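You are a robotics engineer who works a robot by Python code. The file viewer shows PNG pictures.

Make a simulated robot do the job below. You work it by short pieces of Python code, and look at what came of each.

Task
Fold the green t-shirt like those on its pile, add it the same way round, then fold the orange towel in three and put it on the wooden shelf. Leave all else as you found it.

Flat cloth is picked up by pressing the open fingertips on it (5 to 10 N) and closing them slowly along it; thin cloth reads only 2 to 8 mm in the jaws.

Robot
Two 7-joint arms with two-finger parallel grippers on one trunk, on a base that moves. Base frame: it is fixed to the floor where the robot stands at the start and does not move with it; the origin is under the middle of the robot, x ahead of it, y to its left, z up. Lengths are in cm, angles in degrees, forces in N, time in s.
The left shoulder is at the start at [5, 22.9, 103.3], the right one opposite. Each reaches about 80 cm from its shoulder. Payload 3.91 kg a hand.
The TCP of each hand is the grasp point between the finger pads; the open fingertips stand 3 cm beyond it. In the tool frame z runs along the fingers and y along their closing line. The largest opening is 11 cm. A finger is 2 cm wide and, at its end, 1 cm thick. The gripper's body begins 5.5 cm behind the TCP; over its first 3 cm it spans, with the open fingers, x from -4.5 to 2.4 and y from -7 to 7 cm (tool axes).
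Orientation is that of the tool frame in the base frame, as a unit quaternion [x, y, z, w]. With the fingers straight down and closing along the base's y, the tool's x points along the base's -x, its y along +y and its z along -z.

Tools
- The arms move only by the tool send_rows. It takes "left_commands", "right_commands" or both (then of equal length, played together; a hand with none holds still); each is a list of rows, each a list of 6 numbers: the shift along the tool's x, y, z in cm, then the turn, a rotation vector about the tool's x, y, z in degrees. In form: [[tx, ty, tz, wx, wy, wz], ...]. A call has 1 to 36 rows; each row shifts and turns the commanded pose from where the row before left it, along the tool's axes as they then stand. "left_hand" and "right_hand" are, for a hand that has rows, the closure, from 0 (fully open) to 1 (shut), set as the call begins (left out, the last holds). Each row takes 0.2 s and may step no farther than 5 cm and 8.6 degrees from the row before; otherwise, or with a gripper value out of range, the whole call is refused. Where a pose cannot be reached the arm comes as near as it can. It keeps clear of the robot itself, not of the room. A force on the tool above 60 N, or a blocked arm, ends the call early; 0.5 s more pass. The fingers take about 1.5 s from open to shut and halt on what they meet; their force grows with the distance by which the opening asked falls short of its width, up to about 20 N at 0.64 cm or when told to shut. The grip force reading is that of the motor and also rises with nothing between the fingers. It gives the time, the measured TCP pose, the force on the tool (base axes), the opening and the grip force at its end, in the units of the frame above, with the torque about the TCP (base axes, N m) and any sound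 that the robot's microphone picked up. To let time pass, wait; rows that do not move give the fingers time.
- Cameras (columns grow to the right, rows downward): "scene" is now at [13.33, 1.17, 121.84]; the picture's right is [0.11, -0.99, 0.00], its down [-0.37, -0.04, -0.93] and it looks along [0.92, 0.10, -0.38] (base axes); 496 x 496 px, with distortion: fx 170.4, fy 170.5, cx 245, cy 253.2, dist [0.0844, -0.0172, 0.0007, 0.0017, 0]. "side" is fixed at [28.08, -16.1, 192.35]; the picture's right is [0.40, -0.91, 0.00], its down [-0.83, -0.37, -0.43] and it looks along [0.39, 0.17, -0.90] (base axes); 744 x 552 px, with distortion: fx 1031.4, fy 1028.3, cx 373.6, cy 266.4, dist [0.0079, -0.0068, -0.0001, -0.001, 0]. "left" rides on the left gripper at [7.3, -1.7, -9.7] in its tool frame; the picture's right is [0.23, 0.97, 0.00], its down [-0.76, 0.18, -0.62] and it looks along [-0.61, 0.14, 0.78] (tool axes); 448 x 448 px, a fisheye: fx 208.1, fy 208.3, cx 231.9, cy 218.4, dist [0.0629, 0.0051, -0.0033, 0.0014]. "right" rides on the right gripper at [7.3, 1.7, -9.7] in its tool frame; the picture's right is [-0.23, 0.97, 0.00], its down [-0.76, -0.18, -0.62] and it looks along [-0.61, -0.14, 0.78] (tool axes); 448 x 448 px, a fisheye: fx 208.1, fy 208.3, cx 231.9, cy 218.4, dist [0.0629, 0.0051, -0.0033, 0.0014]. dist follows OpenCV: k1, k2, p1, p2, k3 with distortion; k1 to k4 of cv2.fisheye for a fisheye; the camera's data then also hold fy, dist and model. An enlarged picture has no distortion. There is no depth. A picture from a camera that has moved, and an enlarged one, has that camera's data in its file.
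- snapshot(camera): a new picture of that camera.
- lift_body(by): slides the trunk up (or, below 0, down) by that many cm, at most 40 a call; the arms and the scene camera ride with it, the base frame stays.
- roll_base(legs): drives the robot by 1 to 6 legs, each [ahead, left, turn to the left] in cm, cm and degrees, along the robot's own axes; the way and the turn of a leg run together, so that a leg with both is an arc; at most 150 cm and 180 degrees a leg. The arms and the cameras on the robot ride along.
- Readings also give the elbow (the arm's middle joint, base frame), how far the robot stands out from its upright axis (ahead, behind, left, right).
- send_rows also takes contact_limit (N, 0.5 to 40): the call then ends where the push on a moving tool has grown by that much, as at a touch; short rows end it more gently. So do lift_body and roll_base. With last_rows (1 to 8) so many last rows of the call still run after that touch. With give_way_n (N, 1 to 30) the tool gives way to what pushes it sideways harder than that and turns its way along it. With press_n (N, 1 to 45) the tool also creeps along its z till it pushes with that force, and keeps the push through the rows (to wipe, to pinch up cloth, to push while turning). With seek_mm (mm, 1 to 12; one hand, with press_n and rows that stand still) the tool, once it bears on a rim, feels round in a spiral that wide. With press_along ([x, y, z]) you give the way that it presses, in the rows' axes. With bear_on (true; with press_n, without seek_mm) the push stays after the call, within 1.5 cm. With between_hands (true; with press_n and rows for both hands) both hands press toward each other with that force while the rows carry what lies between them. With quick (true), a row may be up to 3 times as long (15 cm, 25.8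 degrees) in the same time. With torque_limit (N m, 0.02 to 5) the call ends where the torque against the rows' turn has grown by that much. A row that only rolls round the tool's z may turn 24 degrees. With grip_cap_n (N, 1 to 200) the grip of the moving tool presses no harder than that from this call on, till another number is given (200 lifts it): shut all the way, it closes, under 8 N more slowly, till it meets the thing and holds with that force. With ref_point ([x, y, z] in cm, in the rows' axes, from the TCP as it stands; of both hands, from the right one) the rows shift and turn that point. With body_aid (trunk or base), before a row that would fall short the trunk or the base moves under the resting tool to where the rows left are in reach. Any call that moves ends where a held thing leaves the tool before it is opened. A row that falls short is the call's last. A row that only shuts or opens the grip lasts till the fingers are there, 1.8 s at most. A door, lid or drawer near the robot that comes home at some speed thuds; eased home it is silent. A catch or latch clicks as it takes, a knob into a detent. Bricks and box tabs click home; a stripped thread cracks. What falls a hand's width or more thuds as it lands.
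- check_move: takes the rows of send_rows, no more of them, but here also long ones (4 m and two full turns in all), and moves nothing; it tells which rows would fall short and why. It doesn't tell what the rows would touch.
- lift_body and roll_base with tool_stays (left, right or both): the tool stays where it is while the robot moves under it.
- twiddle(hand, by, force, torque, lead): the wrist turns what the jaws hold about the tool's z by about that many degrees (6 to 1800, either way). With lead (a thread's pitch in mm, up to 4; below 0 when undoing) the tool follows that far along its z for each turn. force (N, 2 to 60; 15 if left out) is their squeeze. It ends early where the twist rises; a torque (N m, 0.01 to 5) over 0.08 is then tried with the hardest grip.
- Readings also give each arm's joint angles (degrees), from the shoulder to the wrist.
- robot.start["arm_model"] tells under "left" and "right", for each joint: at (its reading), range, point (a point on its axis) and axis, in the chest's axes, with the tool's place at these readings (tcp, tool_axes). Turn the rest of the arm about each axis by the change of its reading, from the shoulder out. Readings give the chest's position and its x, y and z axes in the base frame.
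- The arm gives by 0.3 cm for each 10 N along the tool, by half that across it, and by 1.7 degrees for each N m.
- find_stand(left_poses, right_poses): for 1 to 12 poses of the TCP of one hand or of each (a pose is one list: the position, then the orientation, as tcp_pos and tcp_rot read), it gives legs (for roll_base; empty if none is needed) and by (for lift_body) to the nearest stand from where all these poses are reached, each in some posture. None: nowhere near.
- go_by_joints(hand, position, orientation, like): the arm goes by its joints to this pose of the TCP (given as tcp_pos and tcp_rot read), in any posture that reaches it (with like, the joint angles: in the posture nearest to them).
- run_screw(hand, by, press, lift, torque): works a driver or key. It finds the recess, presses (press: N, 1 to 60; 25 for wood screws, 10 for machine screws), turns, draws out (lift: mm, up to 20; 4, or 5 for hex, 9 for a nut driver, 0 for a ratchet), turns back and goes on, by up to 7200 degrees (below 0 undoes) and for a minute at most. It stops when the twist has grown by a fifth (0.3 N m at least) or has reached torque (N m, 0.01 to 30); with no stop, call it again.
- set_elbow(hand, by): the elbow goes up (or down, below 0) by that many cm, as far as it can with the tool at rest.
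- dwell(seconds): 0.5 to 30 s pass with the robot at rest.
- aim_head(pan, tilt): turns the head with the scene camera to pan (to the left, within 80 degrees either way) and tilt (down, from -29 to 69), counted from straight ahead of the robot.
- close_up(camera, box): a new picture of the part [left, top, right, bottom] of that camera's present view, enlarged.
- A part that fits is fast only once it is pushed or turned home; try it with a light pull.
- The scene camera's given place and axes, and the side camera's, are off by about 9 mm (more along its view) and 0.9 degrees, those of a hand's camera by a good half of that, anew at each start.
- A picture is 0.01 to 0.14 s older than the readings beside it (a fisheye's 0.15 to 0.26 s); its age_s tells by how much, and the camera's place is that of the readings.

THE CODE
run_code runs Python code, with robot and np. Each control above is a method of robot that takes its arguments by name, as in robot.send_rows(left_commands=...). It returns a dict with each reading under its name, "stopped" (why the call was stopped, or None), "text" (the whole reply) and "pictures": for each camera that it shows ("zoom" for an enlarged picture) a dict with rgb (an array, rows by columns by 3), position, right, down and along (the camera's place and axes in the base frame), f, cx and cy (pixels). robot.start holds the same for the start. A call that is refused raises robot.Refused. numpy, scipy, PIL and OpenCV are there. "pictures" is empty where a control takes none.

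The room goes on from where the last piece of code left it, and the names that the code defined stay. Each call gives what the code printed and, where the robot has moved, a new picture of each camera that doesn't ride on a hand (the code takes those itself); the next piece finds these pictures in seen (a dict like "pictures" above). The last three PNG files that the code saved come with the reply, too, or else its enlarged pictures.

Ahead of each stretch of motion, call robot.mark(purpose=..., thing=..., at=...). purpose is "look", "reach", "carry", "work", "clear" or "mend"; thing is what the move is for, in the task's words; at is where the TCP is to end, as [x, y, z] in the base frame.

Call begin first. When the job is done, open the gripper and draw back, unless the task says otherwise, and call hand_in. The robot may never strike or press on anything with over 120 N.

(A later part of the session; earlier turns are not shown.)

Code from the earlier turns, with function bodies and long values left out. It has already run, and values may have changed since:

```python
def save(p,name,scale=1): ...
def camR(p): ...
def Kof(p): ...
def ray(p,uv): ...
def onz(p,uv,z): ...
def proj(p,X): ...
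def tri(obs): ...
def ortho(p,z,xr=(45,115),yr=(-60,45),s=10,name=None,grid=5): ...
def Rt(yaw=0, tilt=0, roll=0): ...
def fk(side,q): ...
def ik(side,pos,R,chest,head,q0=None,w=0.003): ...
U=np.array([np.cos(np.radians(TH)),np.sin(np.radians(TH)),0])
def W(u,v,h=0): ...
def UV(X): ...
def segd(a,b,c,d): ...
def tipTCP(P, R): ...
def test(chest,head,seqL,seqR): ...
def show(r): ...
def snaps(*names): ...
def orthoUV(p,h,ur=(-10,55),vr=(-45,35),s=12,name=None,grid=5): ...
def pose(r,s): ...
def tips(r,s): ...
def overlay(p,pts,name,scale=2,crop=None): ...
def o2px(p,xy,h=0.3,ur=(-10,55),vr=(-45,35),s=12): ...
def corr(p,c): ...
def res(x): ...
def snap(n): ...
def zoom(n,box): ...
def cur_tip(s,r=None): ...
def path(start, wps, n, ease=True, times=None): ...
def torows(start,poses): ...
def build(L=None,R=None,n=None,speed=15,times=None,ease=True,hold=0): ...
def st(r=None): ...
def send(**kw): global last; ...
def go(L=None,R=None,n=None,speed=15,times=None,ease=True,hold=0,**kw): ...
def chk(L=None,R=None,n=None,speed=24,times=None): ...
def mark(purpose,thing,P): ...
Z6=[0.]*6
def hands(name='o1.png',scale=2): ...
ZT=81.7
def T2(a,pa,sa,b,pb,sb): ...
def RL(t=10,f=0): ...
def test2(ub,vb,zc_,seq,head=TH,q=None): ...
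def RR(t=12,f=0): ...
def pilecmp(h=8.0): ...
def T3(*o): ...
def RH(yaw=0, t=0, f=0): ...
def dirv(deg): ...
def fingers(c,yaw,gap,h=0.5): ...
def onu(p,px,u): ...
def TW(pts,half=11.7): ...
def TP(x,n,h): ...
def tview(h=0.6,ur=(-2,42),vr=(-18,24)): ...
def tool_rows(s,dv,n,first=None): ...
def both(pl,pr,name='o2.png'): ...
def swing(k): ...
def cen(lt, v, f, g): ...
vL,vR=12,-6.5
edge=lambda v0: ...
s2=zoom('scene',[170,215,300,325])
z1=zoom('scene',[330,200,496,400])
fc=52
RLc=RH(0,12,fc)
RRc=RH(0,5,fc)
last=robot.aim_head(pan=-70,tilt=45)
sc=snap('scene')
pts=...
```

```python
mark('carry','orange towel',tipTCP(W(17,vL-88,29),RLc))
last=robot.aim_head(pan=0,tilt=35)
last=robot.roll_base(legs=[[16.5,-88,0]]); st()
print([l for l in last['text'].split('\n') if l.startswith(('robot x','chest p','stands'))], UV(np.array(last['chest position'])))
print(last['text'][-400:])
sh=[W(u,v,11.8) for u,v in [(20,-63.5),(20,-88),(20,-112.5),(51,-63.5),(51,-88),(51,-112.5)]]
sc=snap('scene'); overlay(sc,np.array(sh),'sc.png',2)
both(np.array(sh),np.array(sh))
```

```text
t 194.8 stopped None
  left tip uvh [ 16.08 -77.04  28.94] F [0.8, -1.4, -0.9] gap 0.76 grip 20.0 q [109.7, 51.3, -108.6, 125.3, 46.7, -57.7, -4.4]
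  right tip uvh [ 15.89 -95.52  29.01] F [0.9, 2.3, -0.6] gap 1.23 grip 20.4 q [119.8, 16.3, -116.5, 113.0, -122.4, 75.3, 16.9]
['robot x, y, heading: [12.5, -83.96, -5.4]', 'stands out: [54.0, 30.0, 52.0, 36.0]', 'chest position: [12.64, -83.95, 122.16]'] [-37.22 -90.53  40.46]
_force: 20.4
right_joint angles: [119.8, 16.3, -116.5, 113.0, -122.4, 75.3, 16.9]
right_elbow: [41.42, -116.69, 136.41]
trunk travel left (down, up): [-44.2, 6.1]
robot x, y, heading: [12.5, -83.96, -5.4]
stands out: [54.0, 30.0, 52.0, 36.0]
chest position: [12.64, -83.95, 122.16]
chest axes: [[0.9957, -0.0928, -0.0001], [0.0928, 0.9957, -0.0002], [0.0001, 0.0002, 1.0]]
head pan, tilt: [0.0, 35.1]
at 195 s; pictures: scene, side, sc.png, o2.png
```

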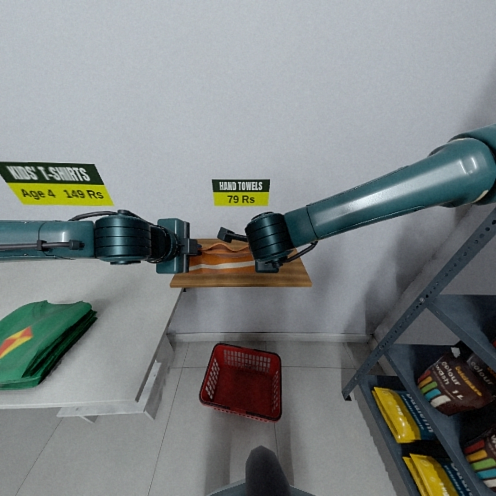

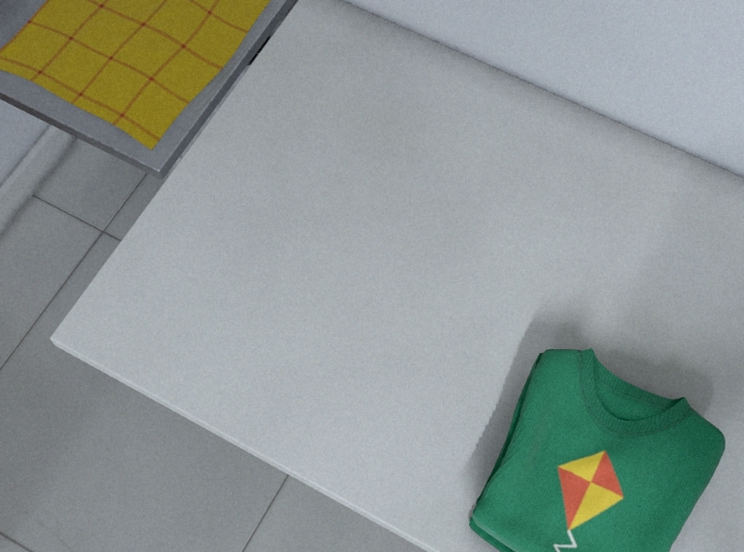

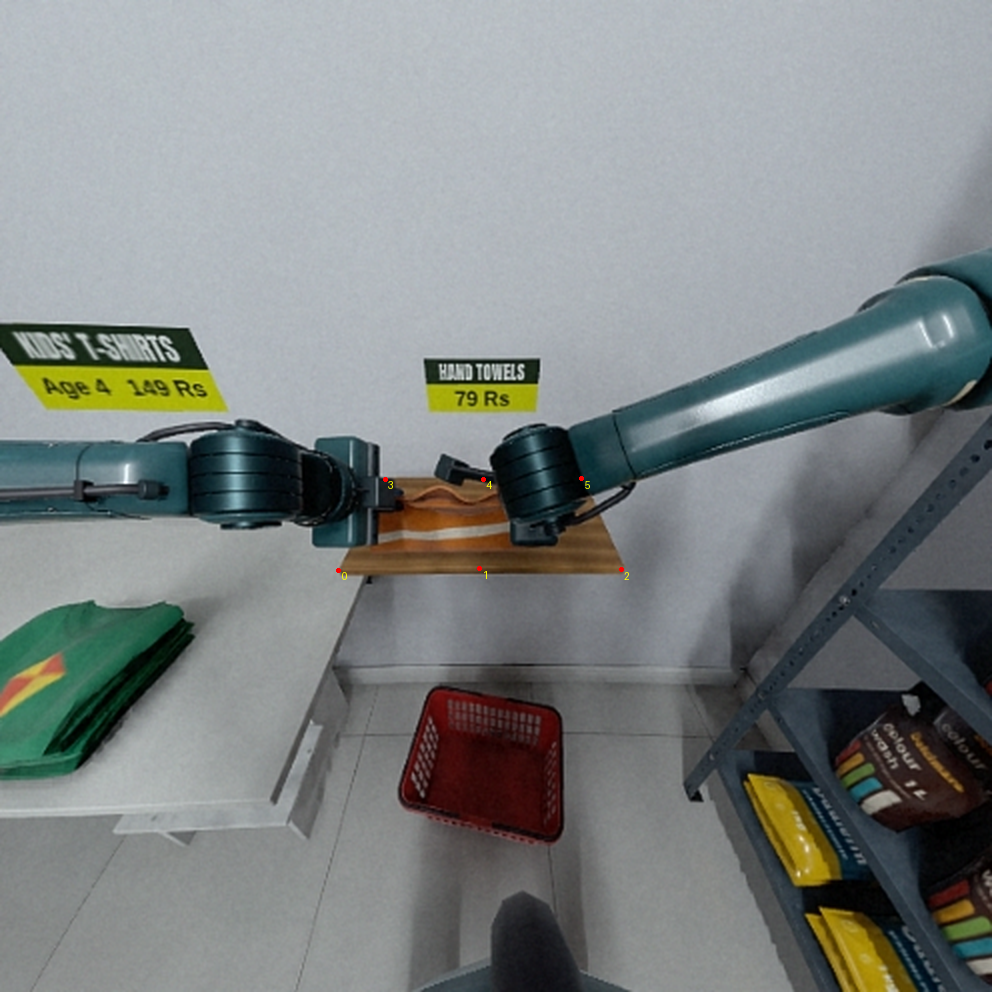

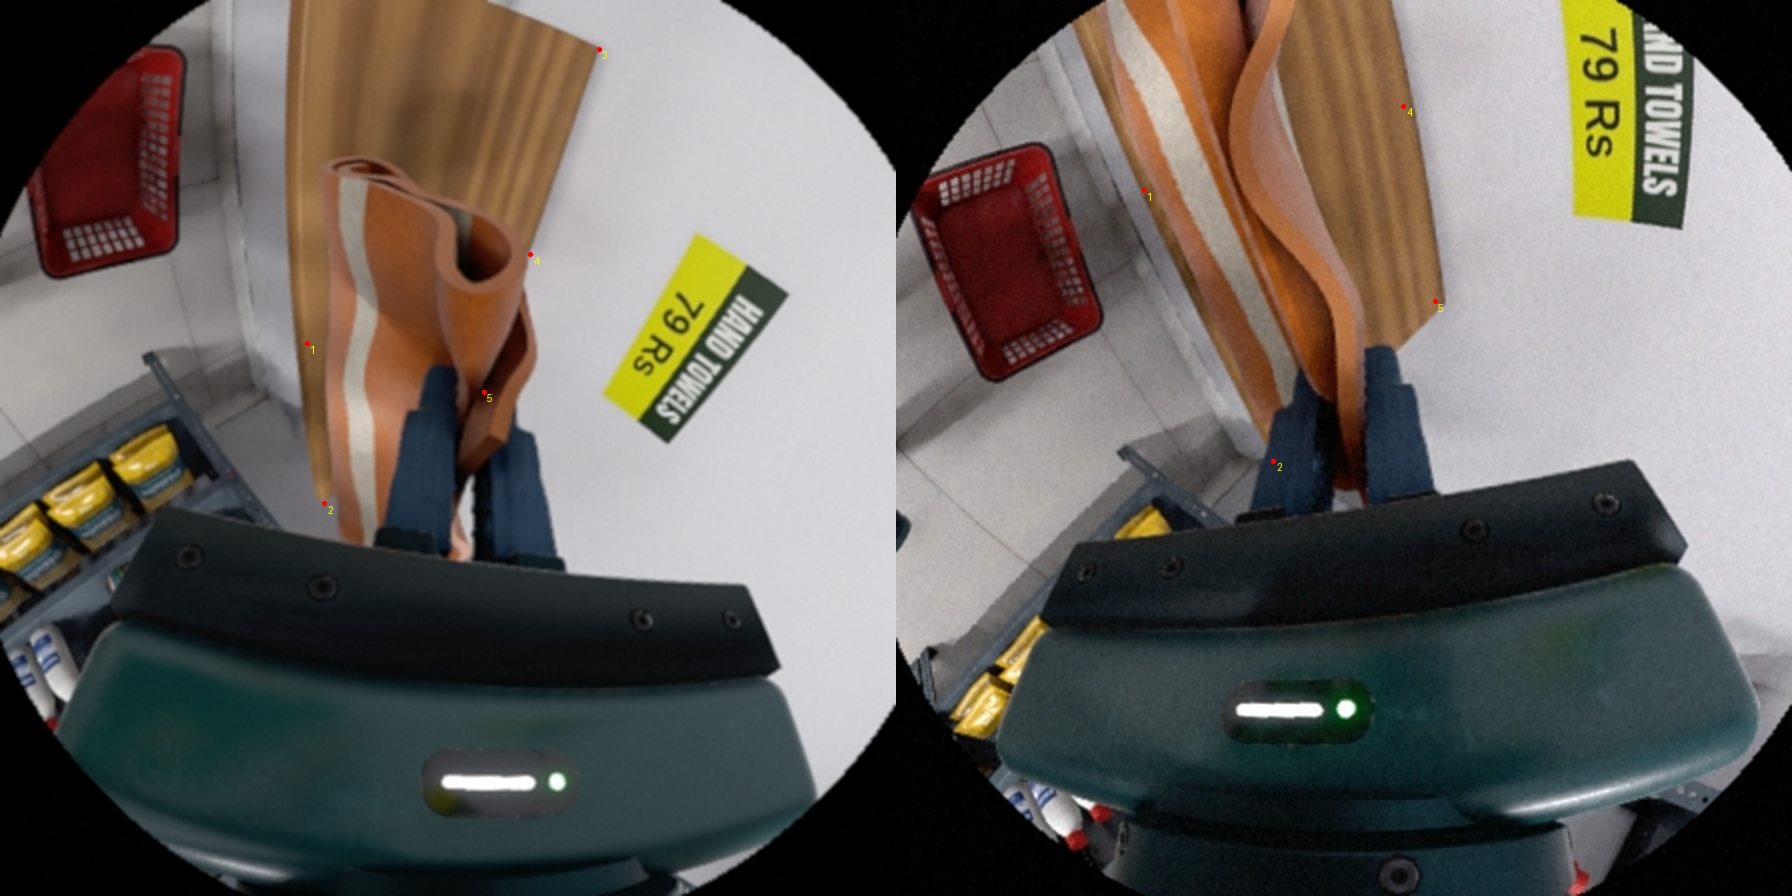

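```python
d=ray(sc,np.array([[225,275.5]]))[0]; o=np.array(sc['position']); k=(17.5-UV(o)[0])/(d@U); print('bottom',UV(o+k*d))
vl2,vr2=-79.0,-97.48
b_=build(L=[(W(32,-78.4,28),RLc),(W(40,vl2,25.5),RLc)],R=[(W(32,-96.88,28),RRc),(W(40,vr2,25.5),RRc)],n=11)
print(robot.check_move(**b_)['text'])
full=build(L=[(W(40,vl2,25.5),RLc),(W(29.3,vl2,13.3),RLc),(W(18,vl2,15),RLc)],R=[(W(40,vr2,25.5),RRc),(W(29.3,vr2,13.3),RRc),(W(18,vr2,15),RRc)],speed=20)
print(robot.check_move(**full)['text'])
```

```text
bottom [ 17.5  -83.61  18.12]
every row is in reach
every row is in reach
at 195 s; pictures: scene, side
```

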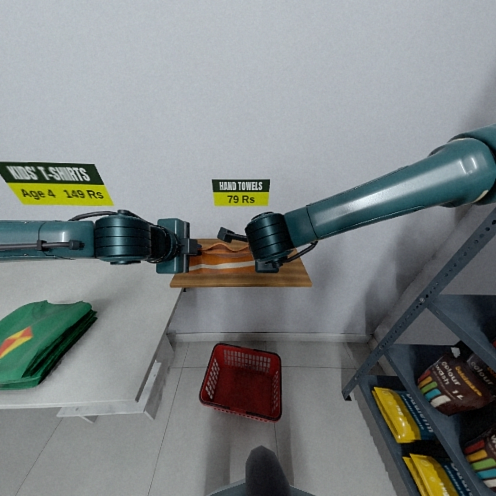

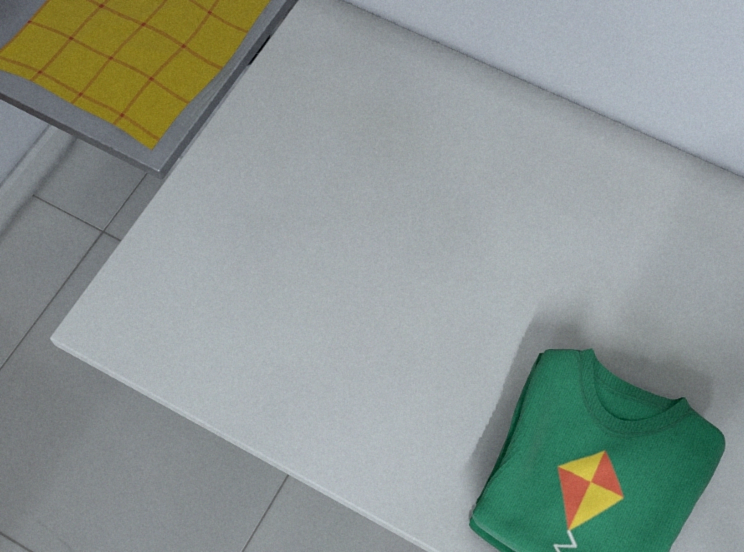

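```python
mark('carry','orange towel',tipTCP(W(29.3,vl2,13.4),RLc))
go(L=[(W(32,-78.4,27.5),RLc),(W(40.5,vl2,24.6),RLc)],R=[(W(32,-96.88,27.5),RRc),(W(40.5,vr2,24.6),RRc)],n=12)
sh2=sh+[W(u,-70.5,11.8) for u in (30,35,40,45)]
both(np.array(sh2),np.array(sh2))
s2=zoom('scene',[165,190,320,300]); save(s2,'zc.png',2)
```

```text
t 198.7 stopped None
  left tip uvh [ 40.42 -79.09  24.7 ] F [0.6, -1.3, -1.1] gap 0.76 grip 19.8 q [95.6, 19.5, -108.0, 55.2, 74.1, -31.9, -43.6]
  right tip uvh [ 40.57 -97.53  24.55] F [0.9, 2.4, -0.7] gap 1.23 grip 20.4 q [96.8, -0.5, -116.2, 40.5, -112.8, 46.6, -27.2]
  >> ["left joints allow a turn about the tool's z of: [130.0, -230.0]", "right joints allow a turn about the tool's z of: [210.0, -140.0]"]
at 199 s; pictures: scene, side, o2.png, zc.png
```

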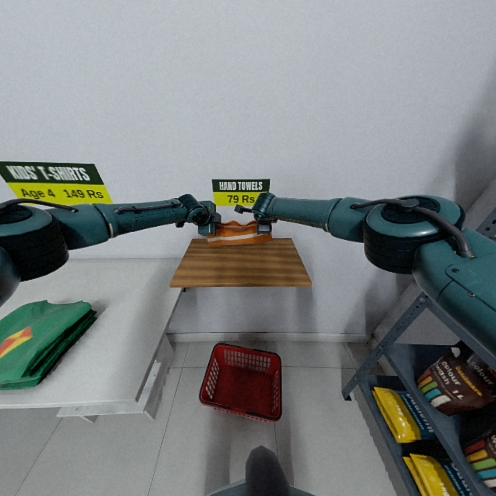

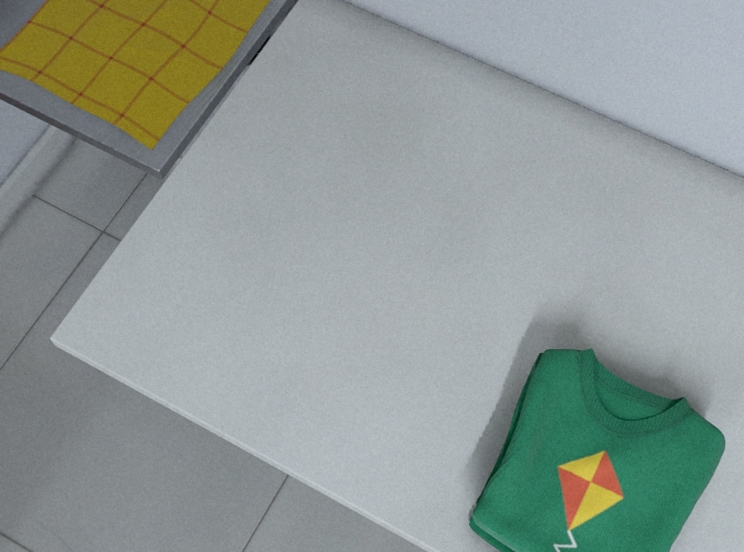

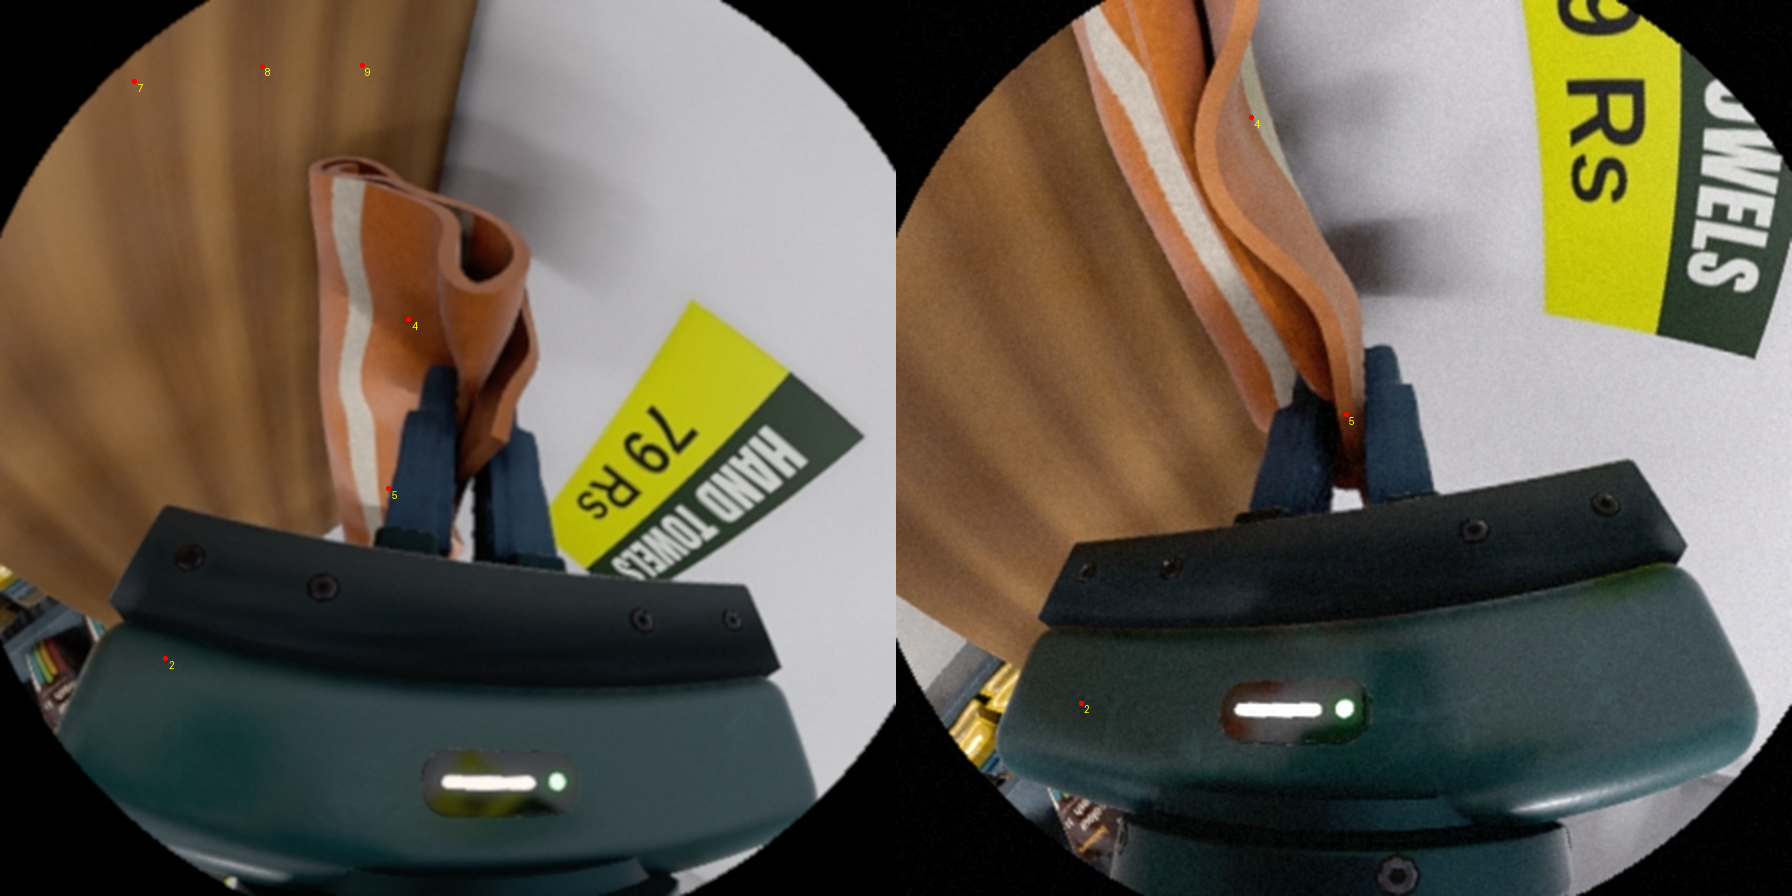

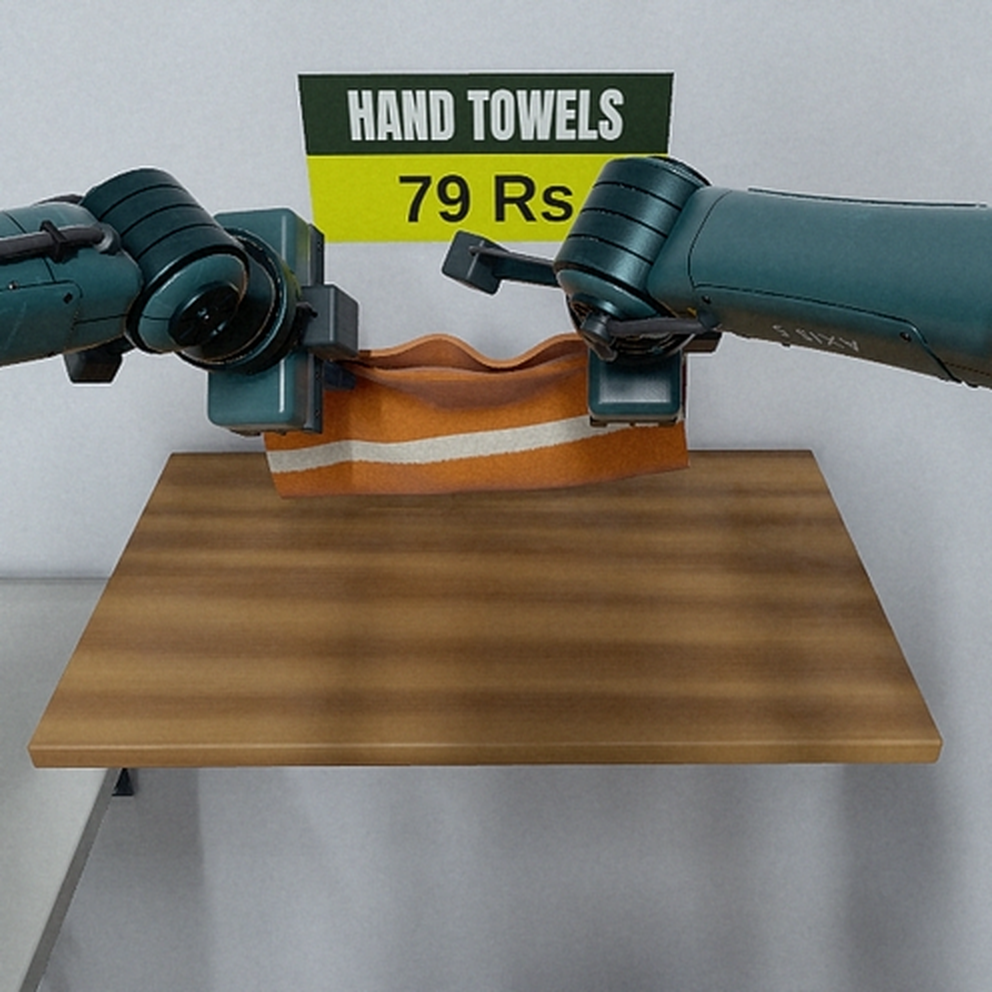

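```python
wp=[(39.6,22.3),(35.6,18.2),(31.3,15.2),(28.9,14.2)]
go(L=[(W(u,vl2,h),RLc) for u,h in wp],R=[(W(u,vr2,h),RRc) for u,h in wp],n=12)
sh3=[W(u,-70,11.8) for u in (20,25,30,35,40,45)]+[W(20,v,11.8) for v in (-65,-75,-85,-95,-105)]
both(np.array(sh3),np.array(sh3))
s2=zoom('scene',[165,190,320,300]); save(s2,'zc.png',2)
```

```text
t 201.7 stopped None
  left tip uvh [ 28.87 -79.05  14.19] F [1.0, -1.7, -0.8] gap 0.76 grip 20.2 q [86.3, 33.9, -108.3, 88.8, 31.9, -39.7, -4.5]
  right tip uvh [ 28.86 -97.54  14.25] F [1.3, 2.5, -0.7] gap 1.23 grip 19.6 q [97.1, 10.3, -125.5, 80.5, -139.0, 56.0, 12.7]
  >> ["left joints allow a turn about the tool's z of: [210.0, -270.0]", "right joints allow a turn about the tool's z of: [190.0, -200.0]"]
at 202 s; pictures: scene, side, o2.png, zc.png
```

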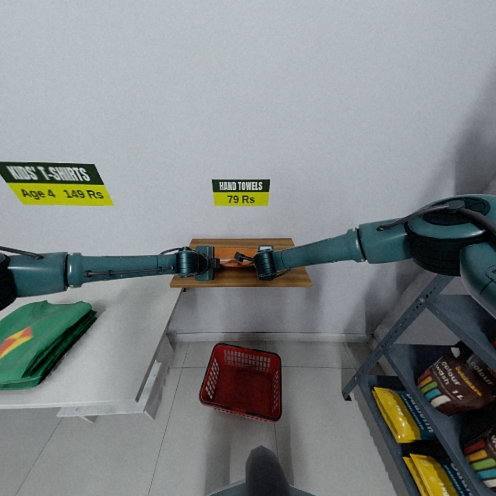

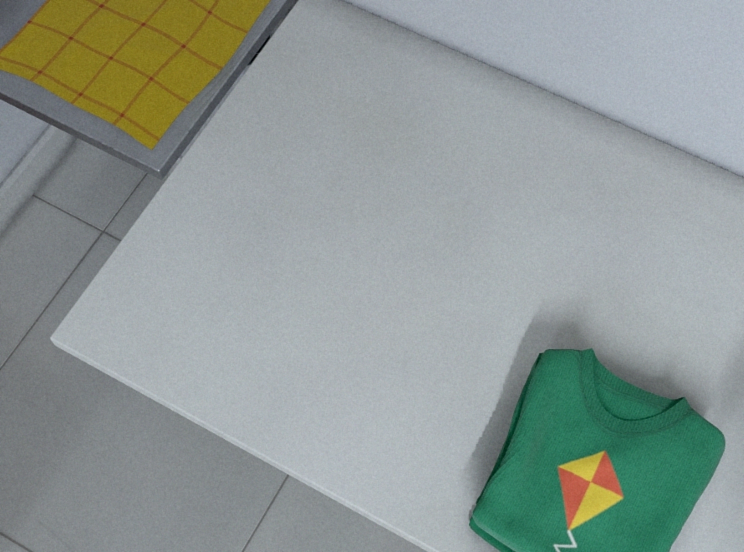

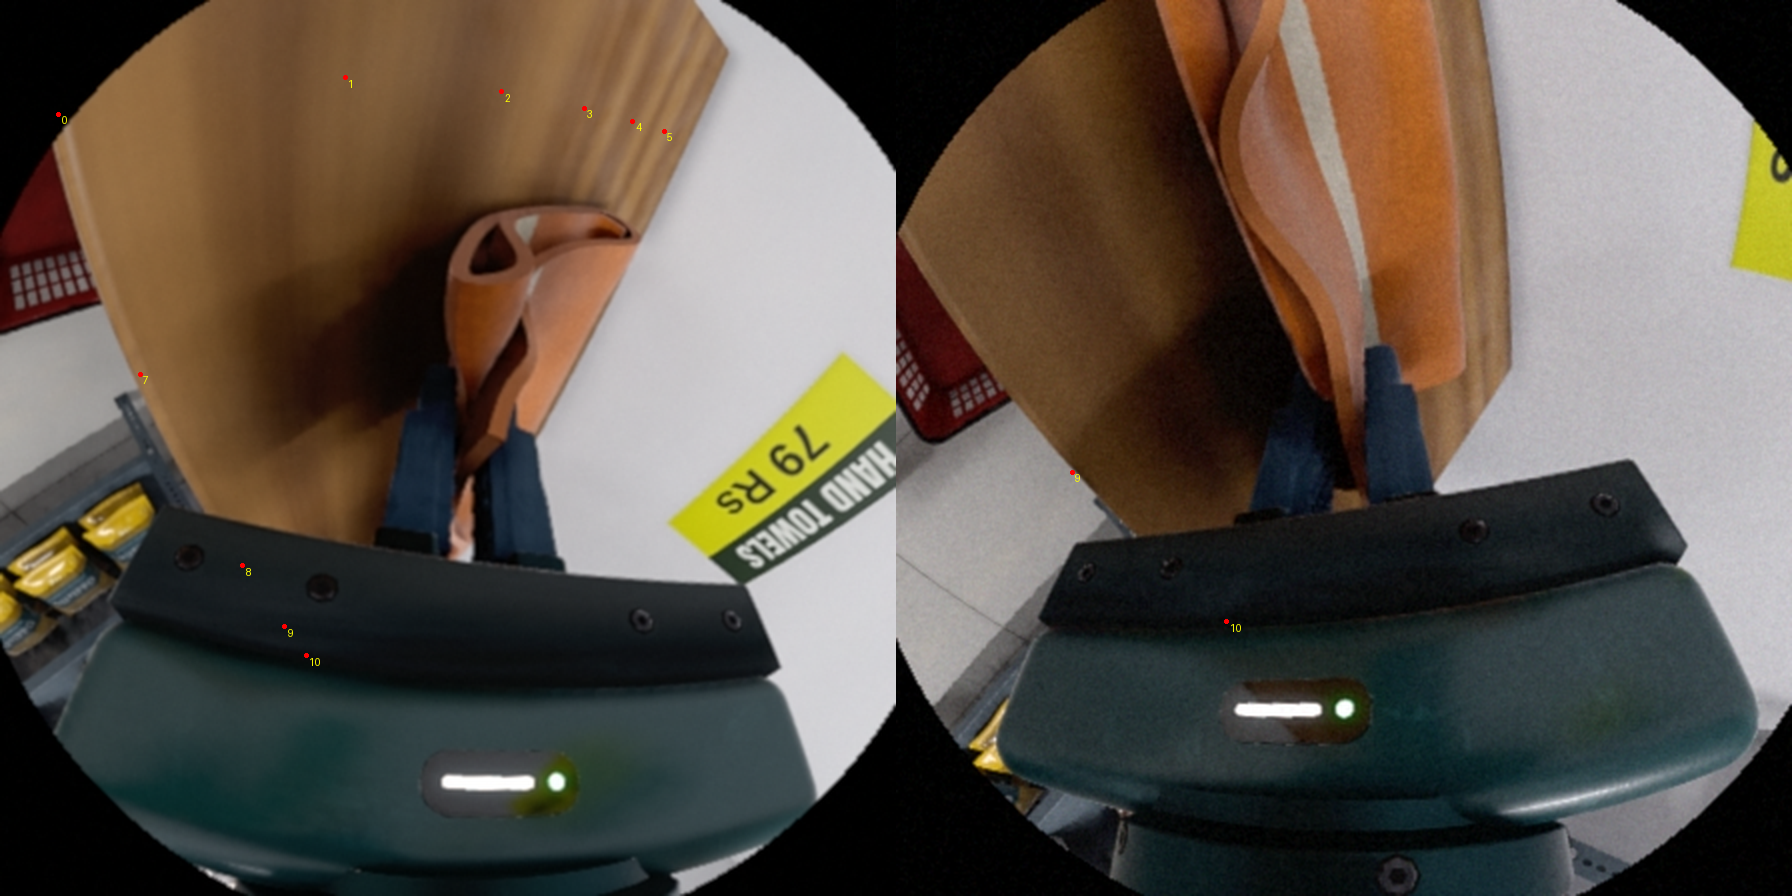

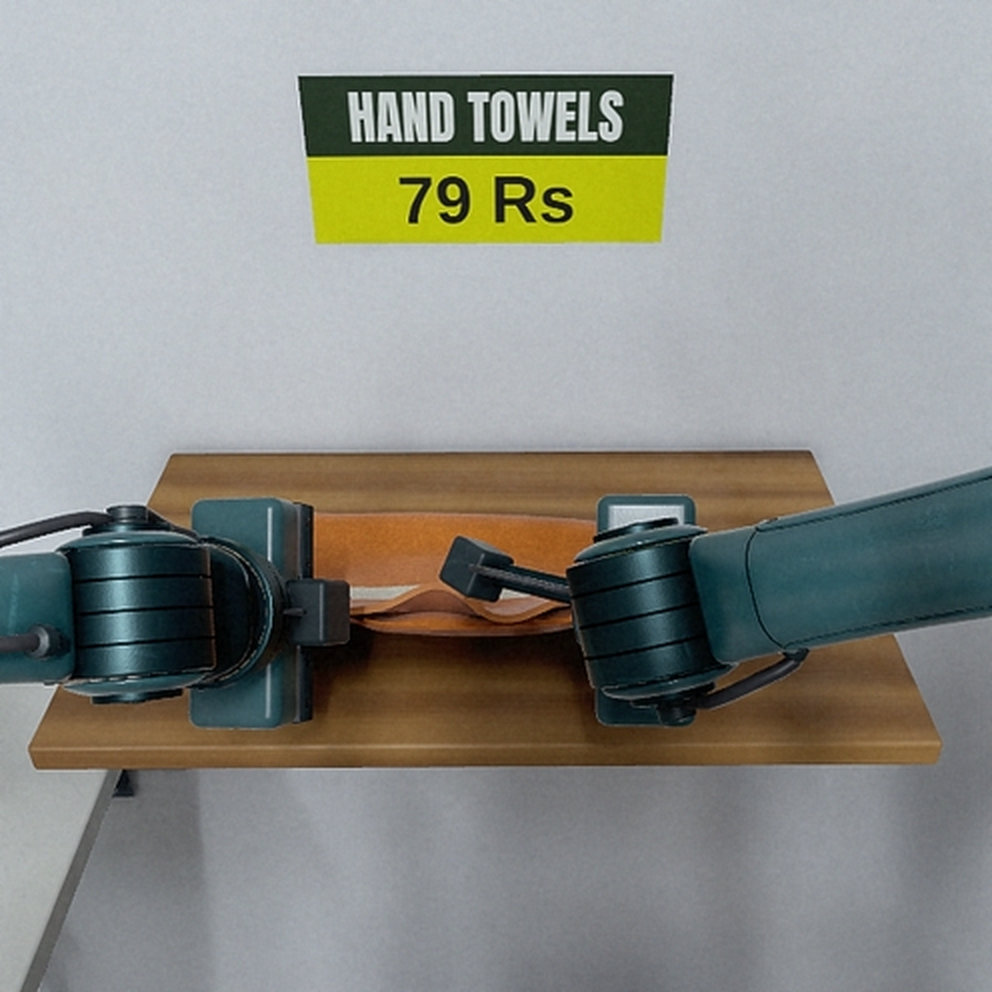

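```python
mark('clear','orange towel',tipTCP(W(19,vl2,17),RLc))
send(left_commands=[Z6]*2,right_commands=[Z6]*2,left_hand=1-2.6/11,right_hand=1-2.9/11)
wp=[(24.6,14.3),(21.5,15.6),(19,18)]
go(L=[(W(u,vl2,h),RLc) for u,h in wp],R=[(W(u,vr2,h),RRc) for u,h in wp],n=6)
hands('hands.png')
s2=zoom('scene',[165,190,320,300]); save(s2,'zc.png',2)
```

```text
t 202.5 stopped None
  left tip uvh [ 28.85 -79.06  14.18] F [1.1, -1.3, -0.9] gap 2.58 grip 0.0 q [86.0, 34.0, -108.1, 89.1, 30.7, -39.8, -3.9]
  right tip uvh [ 28.85 -97.55  14.24] F [0.9, 2.4, -0.4] gap 2.94 grip 0.1 q [97.1, 10.3, -125.5, 80.5, -138.9, 56.0, 12.7]
  >> ["left joints allow a turn about the tool's z of: [210.0, -270.0]", "right joints allow a turn about the tool's z of: [190.0, -200.0]"]
t 204.4 stopped None
  left tip uvh [ 19.01 -78.94  18.05] F [1.0, -1.3, -0.7] gap 2.58 grip 0.1 q [89.2, 44.6, -106.7, 115.6, 26.7, -55.3, 2.2]
  right tip uvh [ 19.06 -97.47  17.94] F [1.2, 1.8, -0.6] gap 2.94 grip 0.1 q [105.2, 15.9, -124.2, 106.5, -139.5, 70.8, 22.2]
  >> ["left joints allow a turn about the tool's z of: [210.0, -260.0]", "right joints allow a turn about the tool's z of: [180.0, -210.0]"]
at 204 s; pictures: scene, side, hands.png, zc.png
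```

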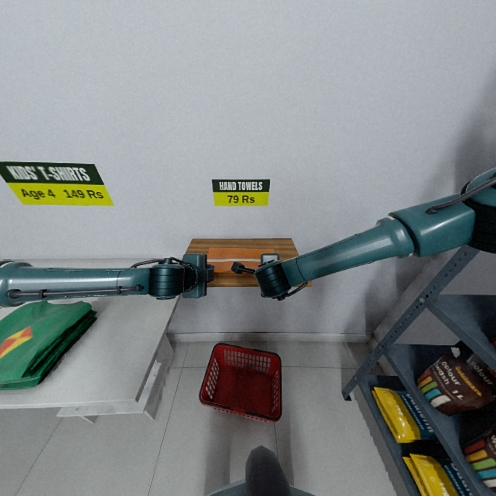

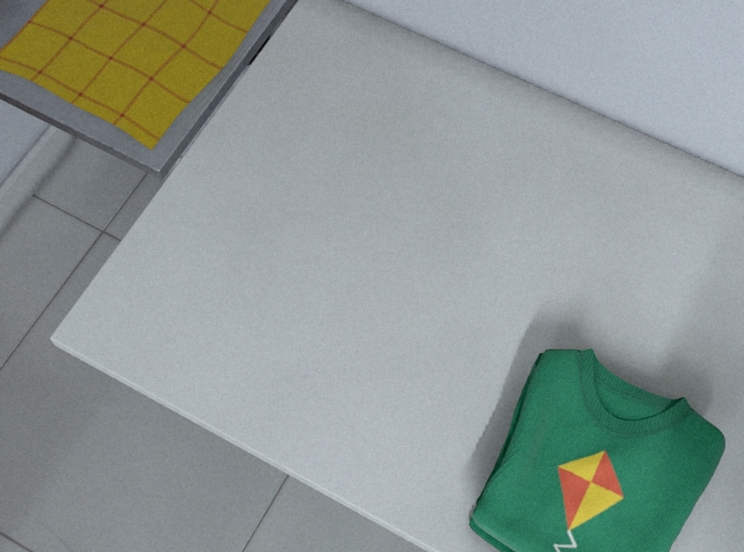

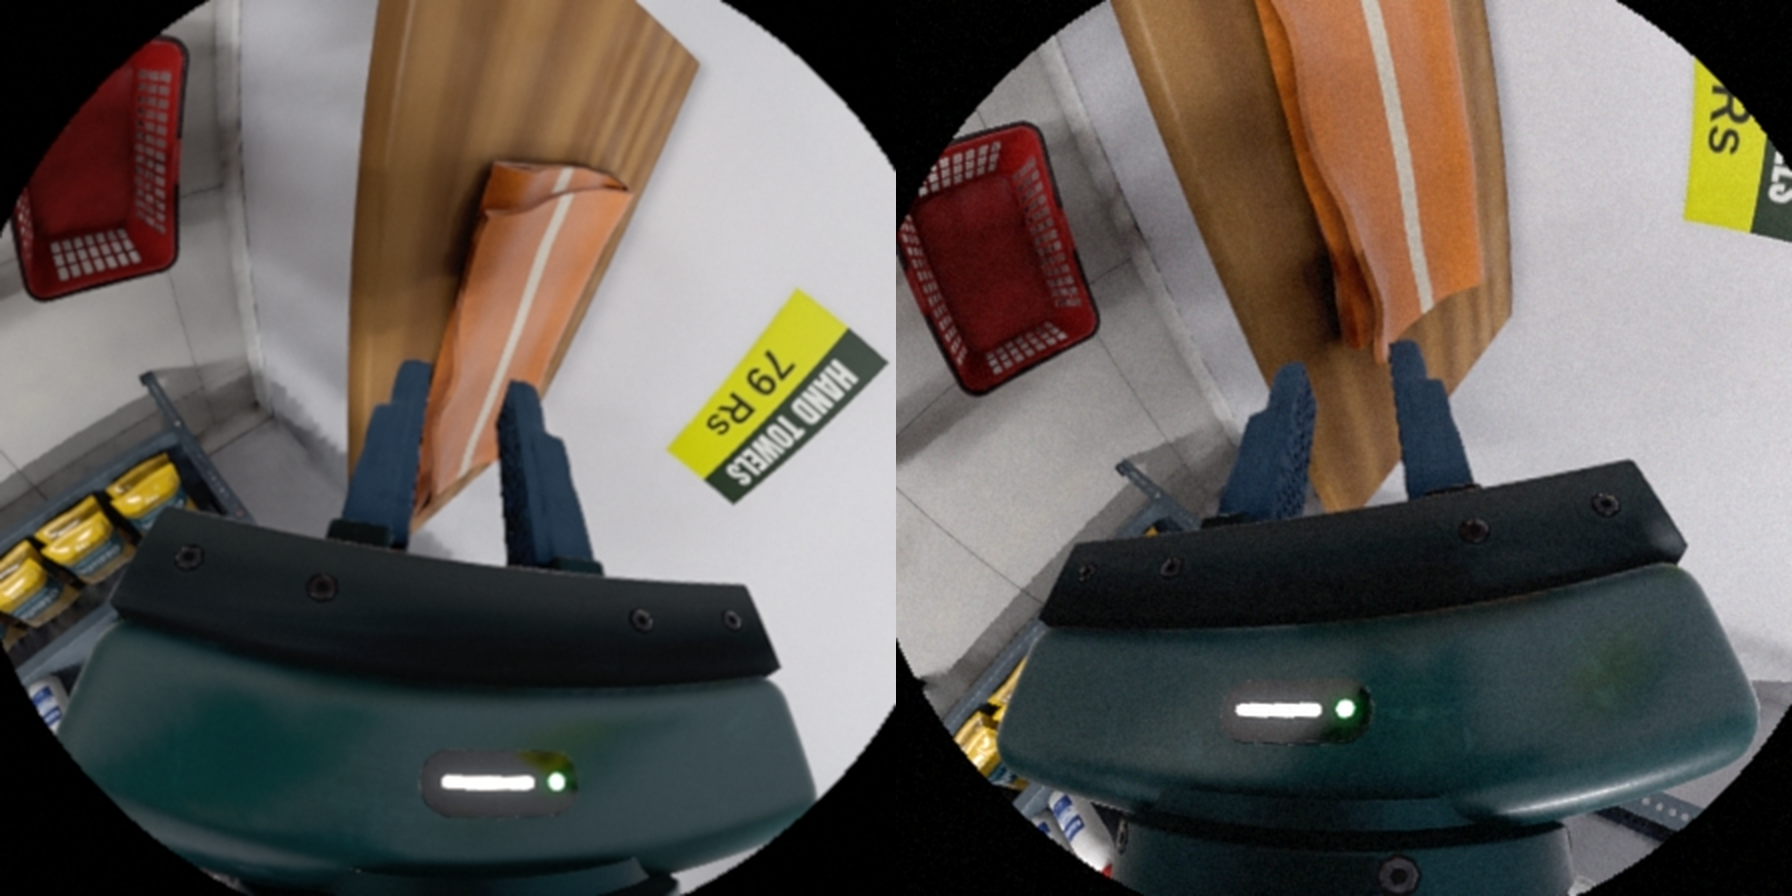

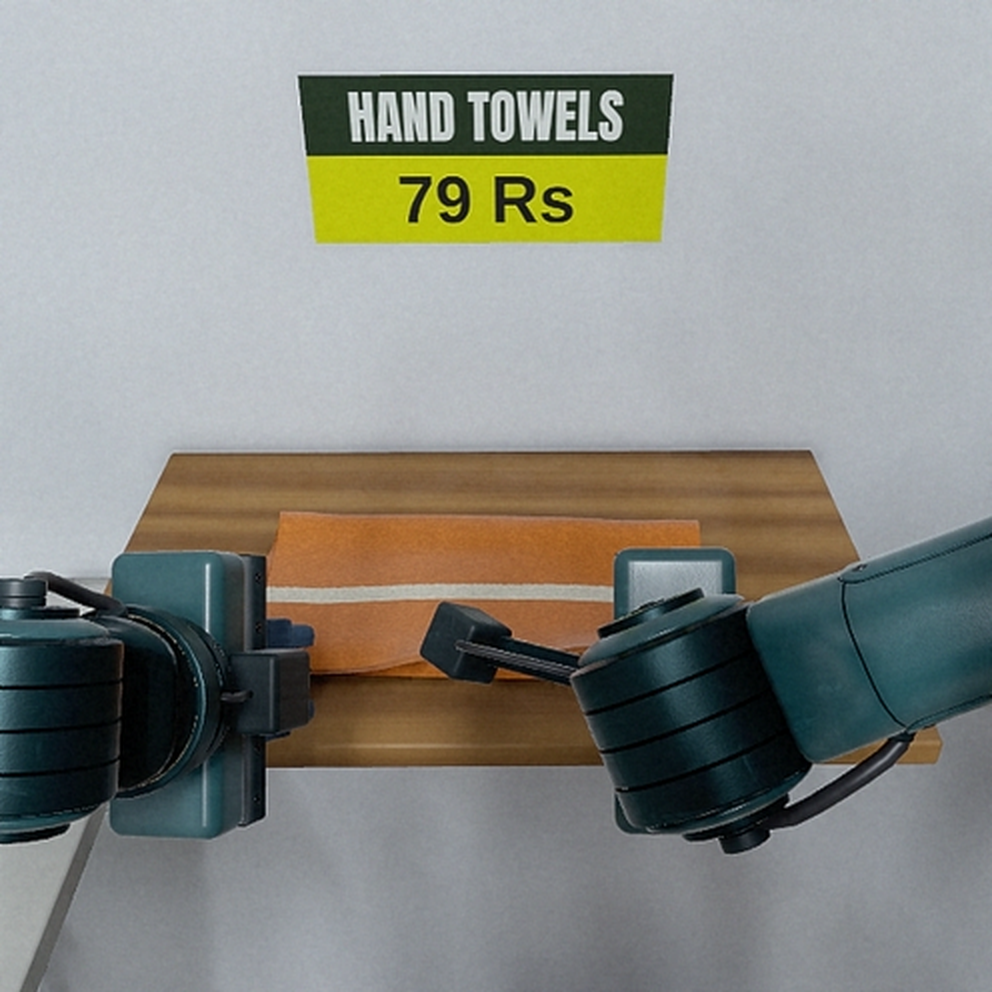

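```python
a=zoom('left',[205,60,335,190]); save(a,'zl.png',2)
b=zoom('right',[180,70,310,200]); save(b,'zr.png',2)
```

```text
at 204 s; pictures: zl.png, zr.png
```

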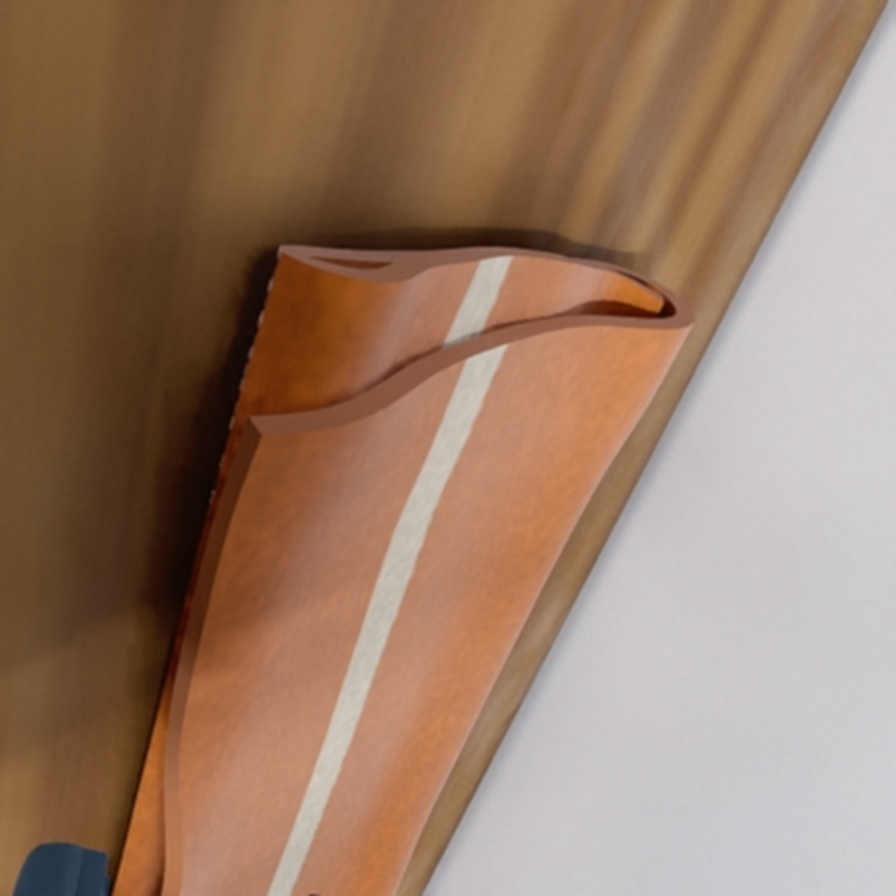

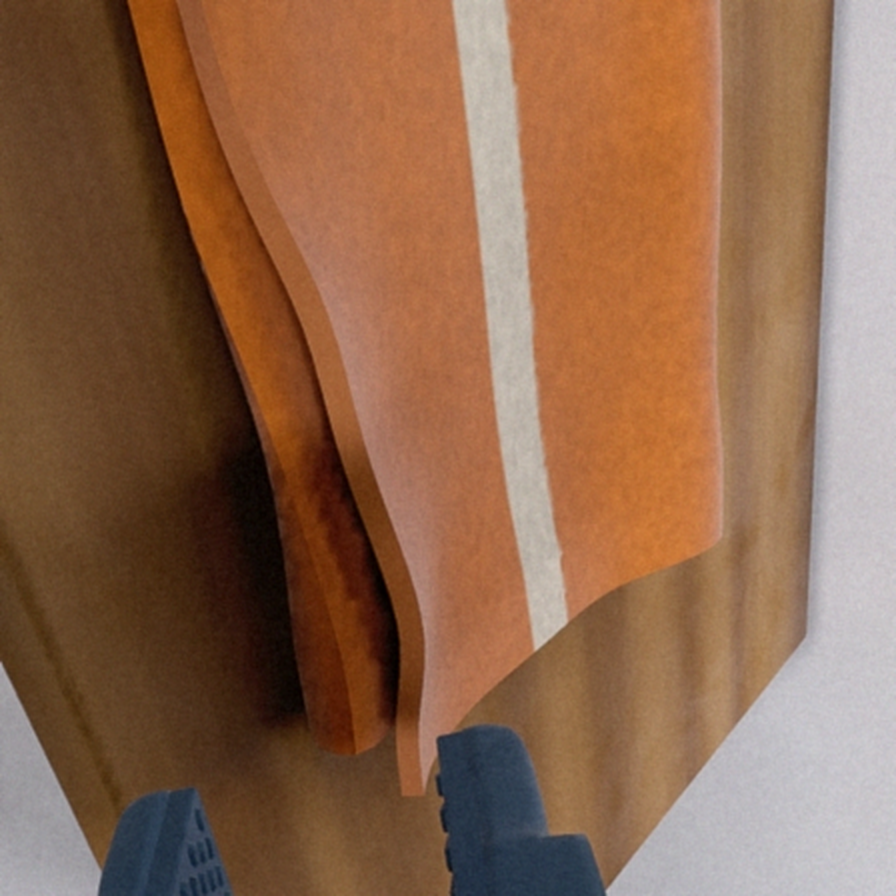

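```python
mark('clear','orange towel',tipTCP(W(6,-70,18),RH(0,10,35)))
b_=build(L=[(W(6,-70,18),RH(0,10,35))],R=[(W(6,-107,18),RH(0,0,35))],n=8)
ck=robot.check_move(**b_)['text']; print(ck)
if 'every row' in ck:
    send(**b_,left_hand=0,right_hand=0)
s2=zoom('scene',[185,215,300,300]); save(s2,'zc.png',2)
orthoUV(s2,13.5,ur=(15,55),vr=(-117,-59),s=16,name='o1.png')
s1=zoom('side',[430,290,744,552]); save(s1,'zs.png',1)
```

```text
every row is in reach
t 206.5 stopped None
  left tip uvh [  6.03 -70.01  17.95] F [1.0, -0.9, -0.9] gap 10.98 grip 0.1 q [98.3, 69.3, -110.5, 136.8, 50.5, -58.6, -13.2]
  right tip uvh [   5.88 -106.89   18.06] F [0.8, 1.7, -0.6] gap 10.98 grip 0.1 q [113.4, 43.7, -125.4, 135.4, -129.3, 67.6, 12.1]
  >> ["left joints allow a turn about the tool's z of: [170.0, -190.0]", "right joints allow a turn about the tool's z of: [220.0, -200.0]"]
at 206 s; pictures: scene, side, zc.png, o1.png, zs.png
```

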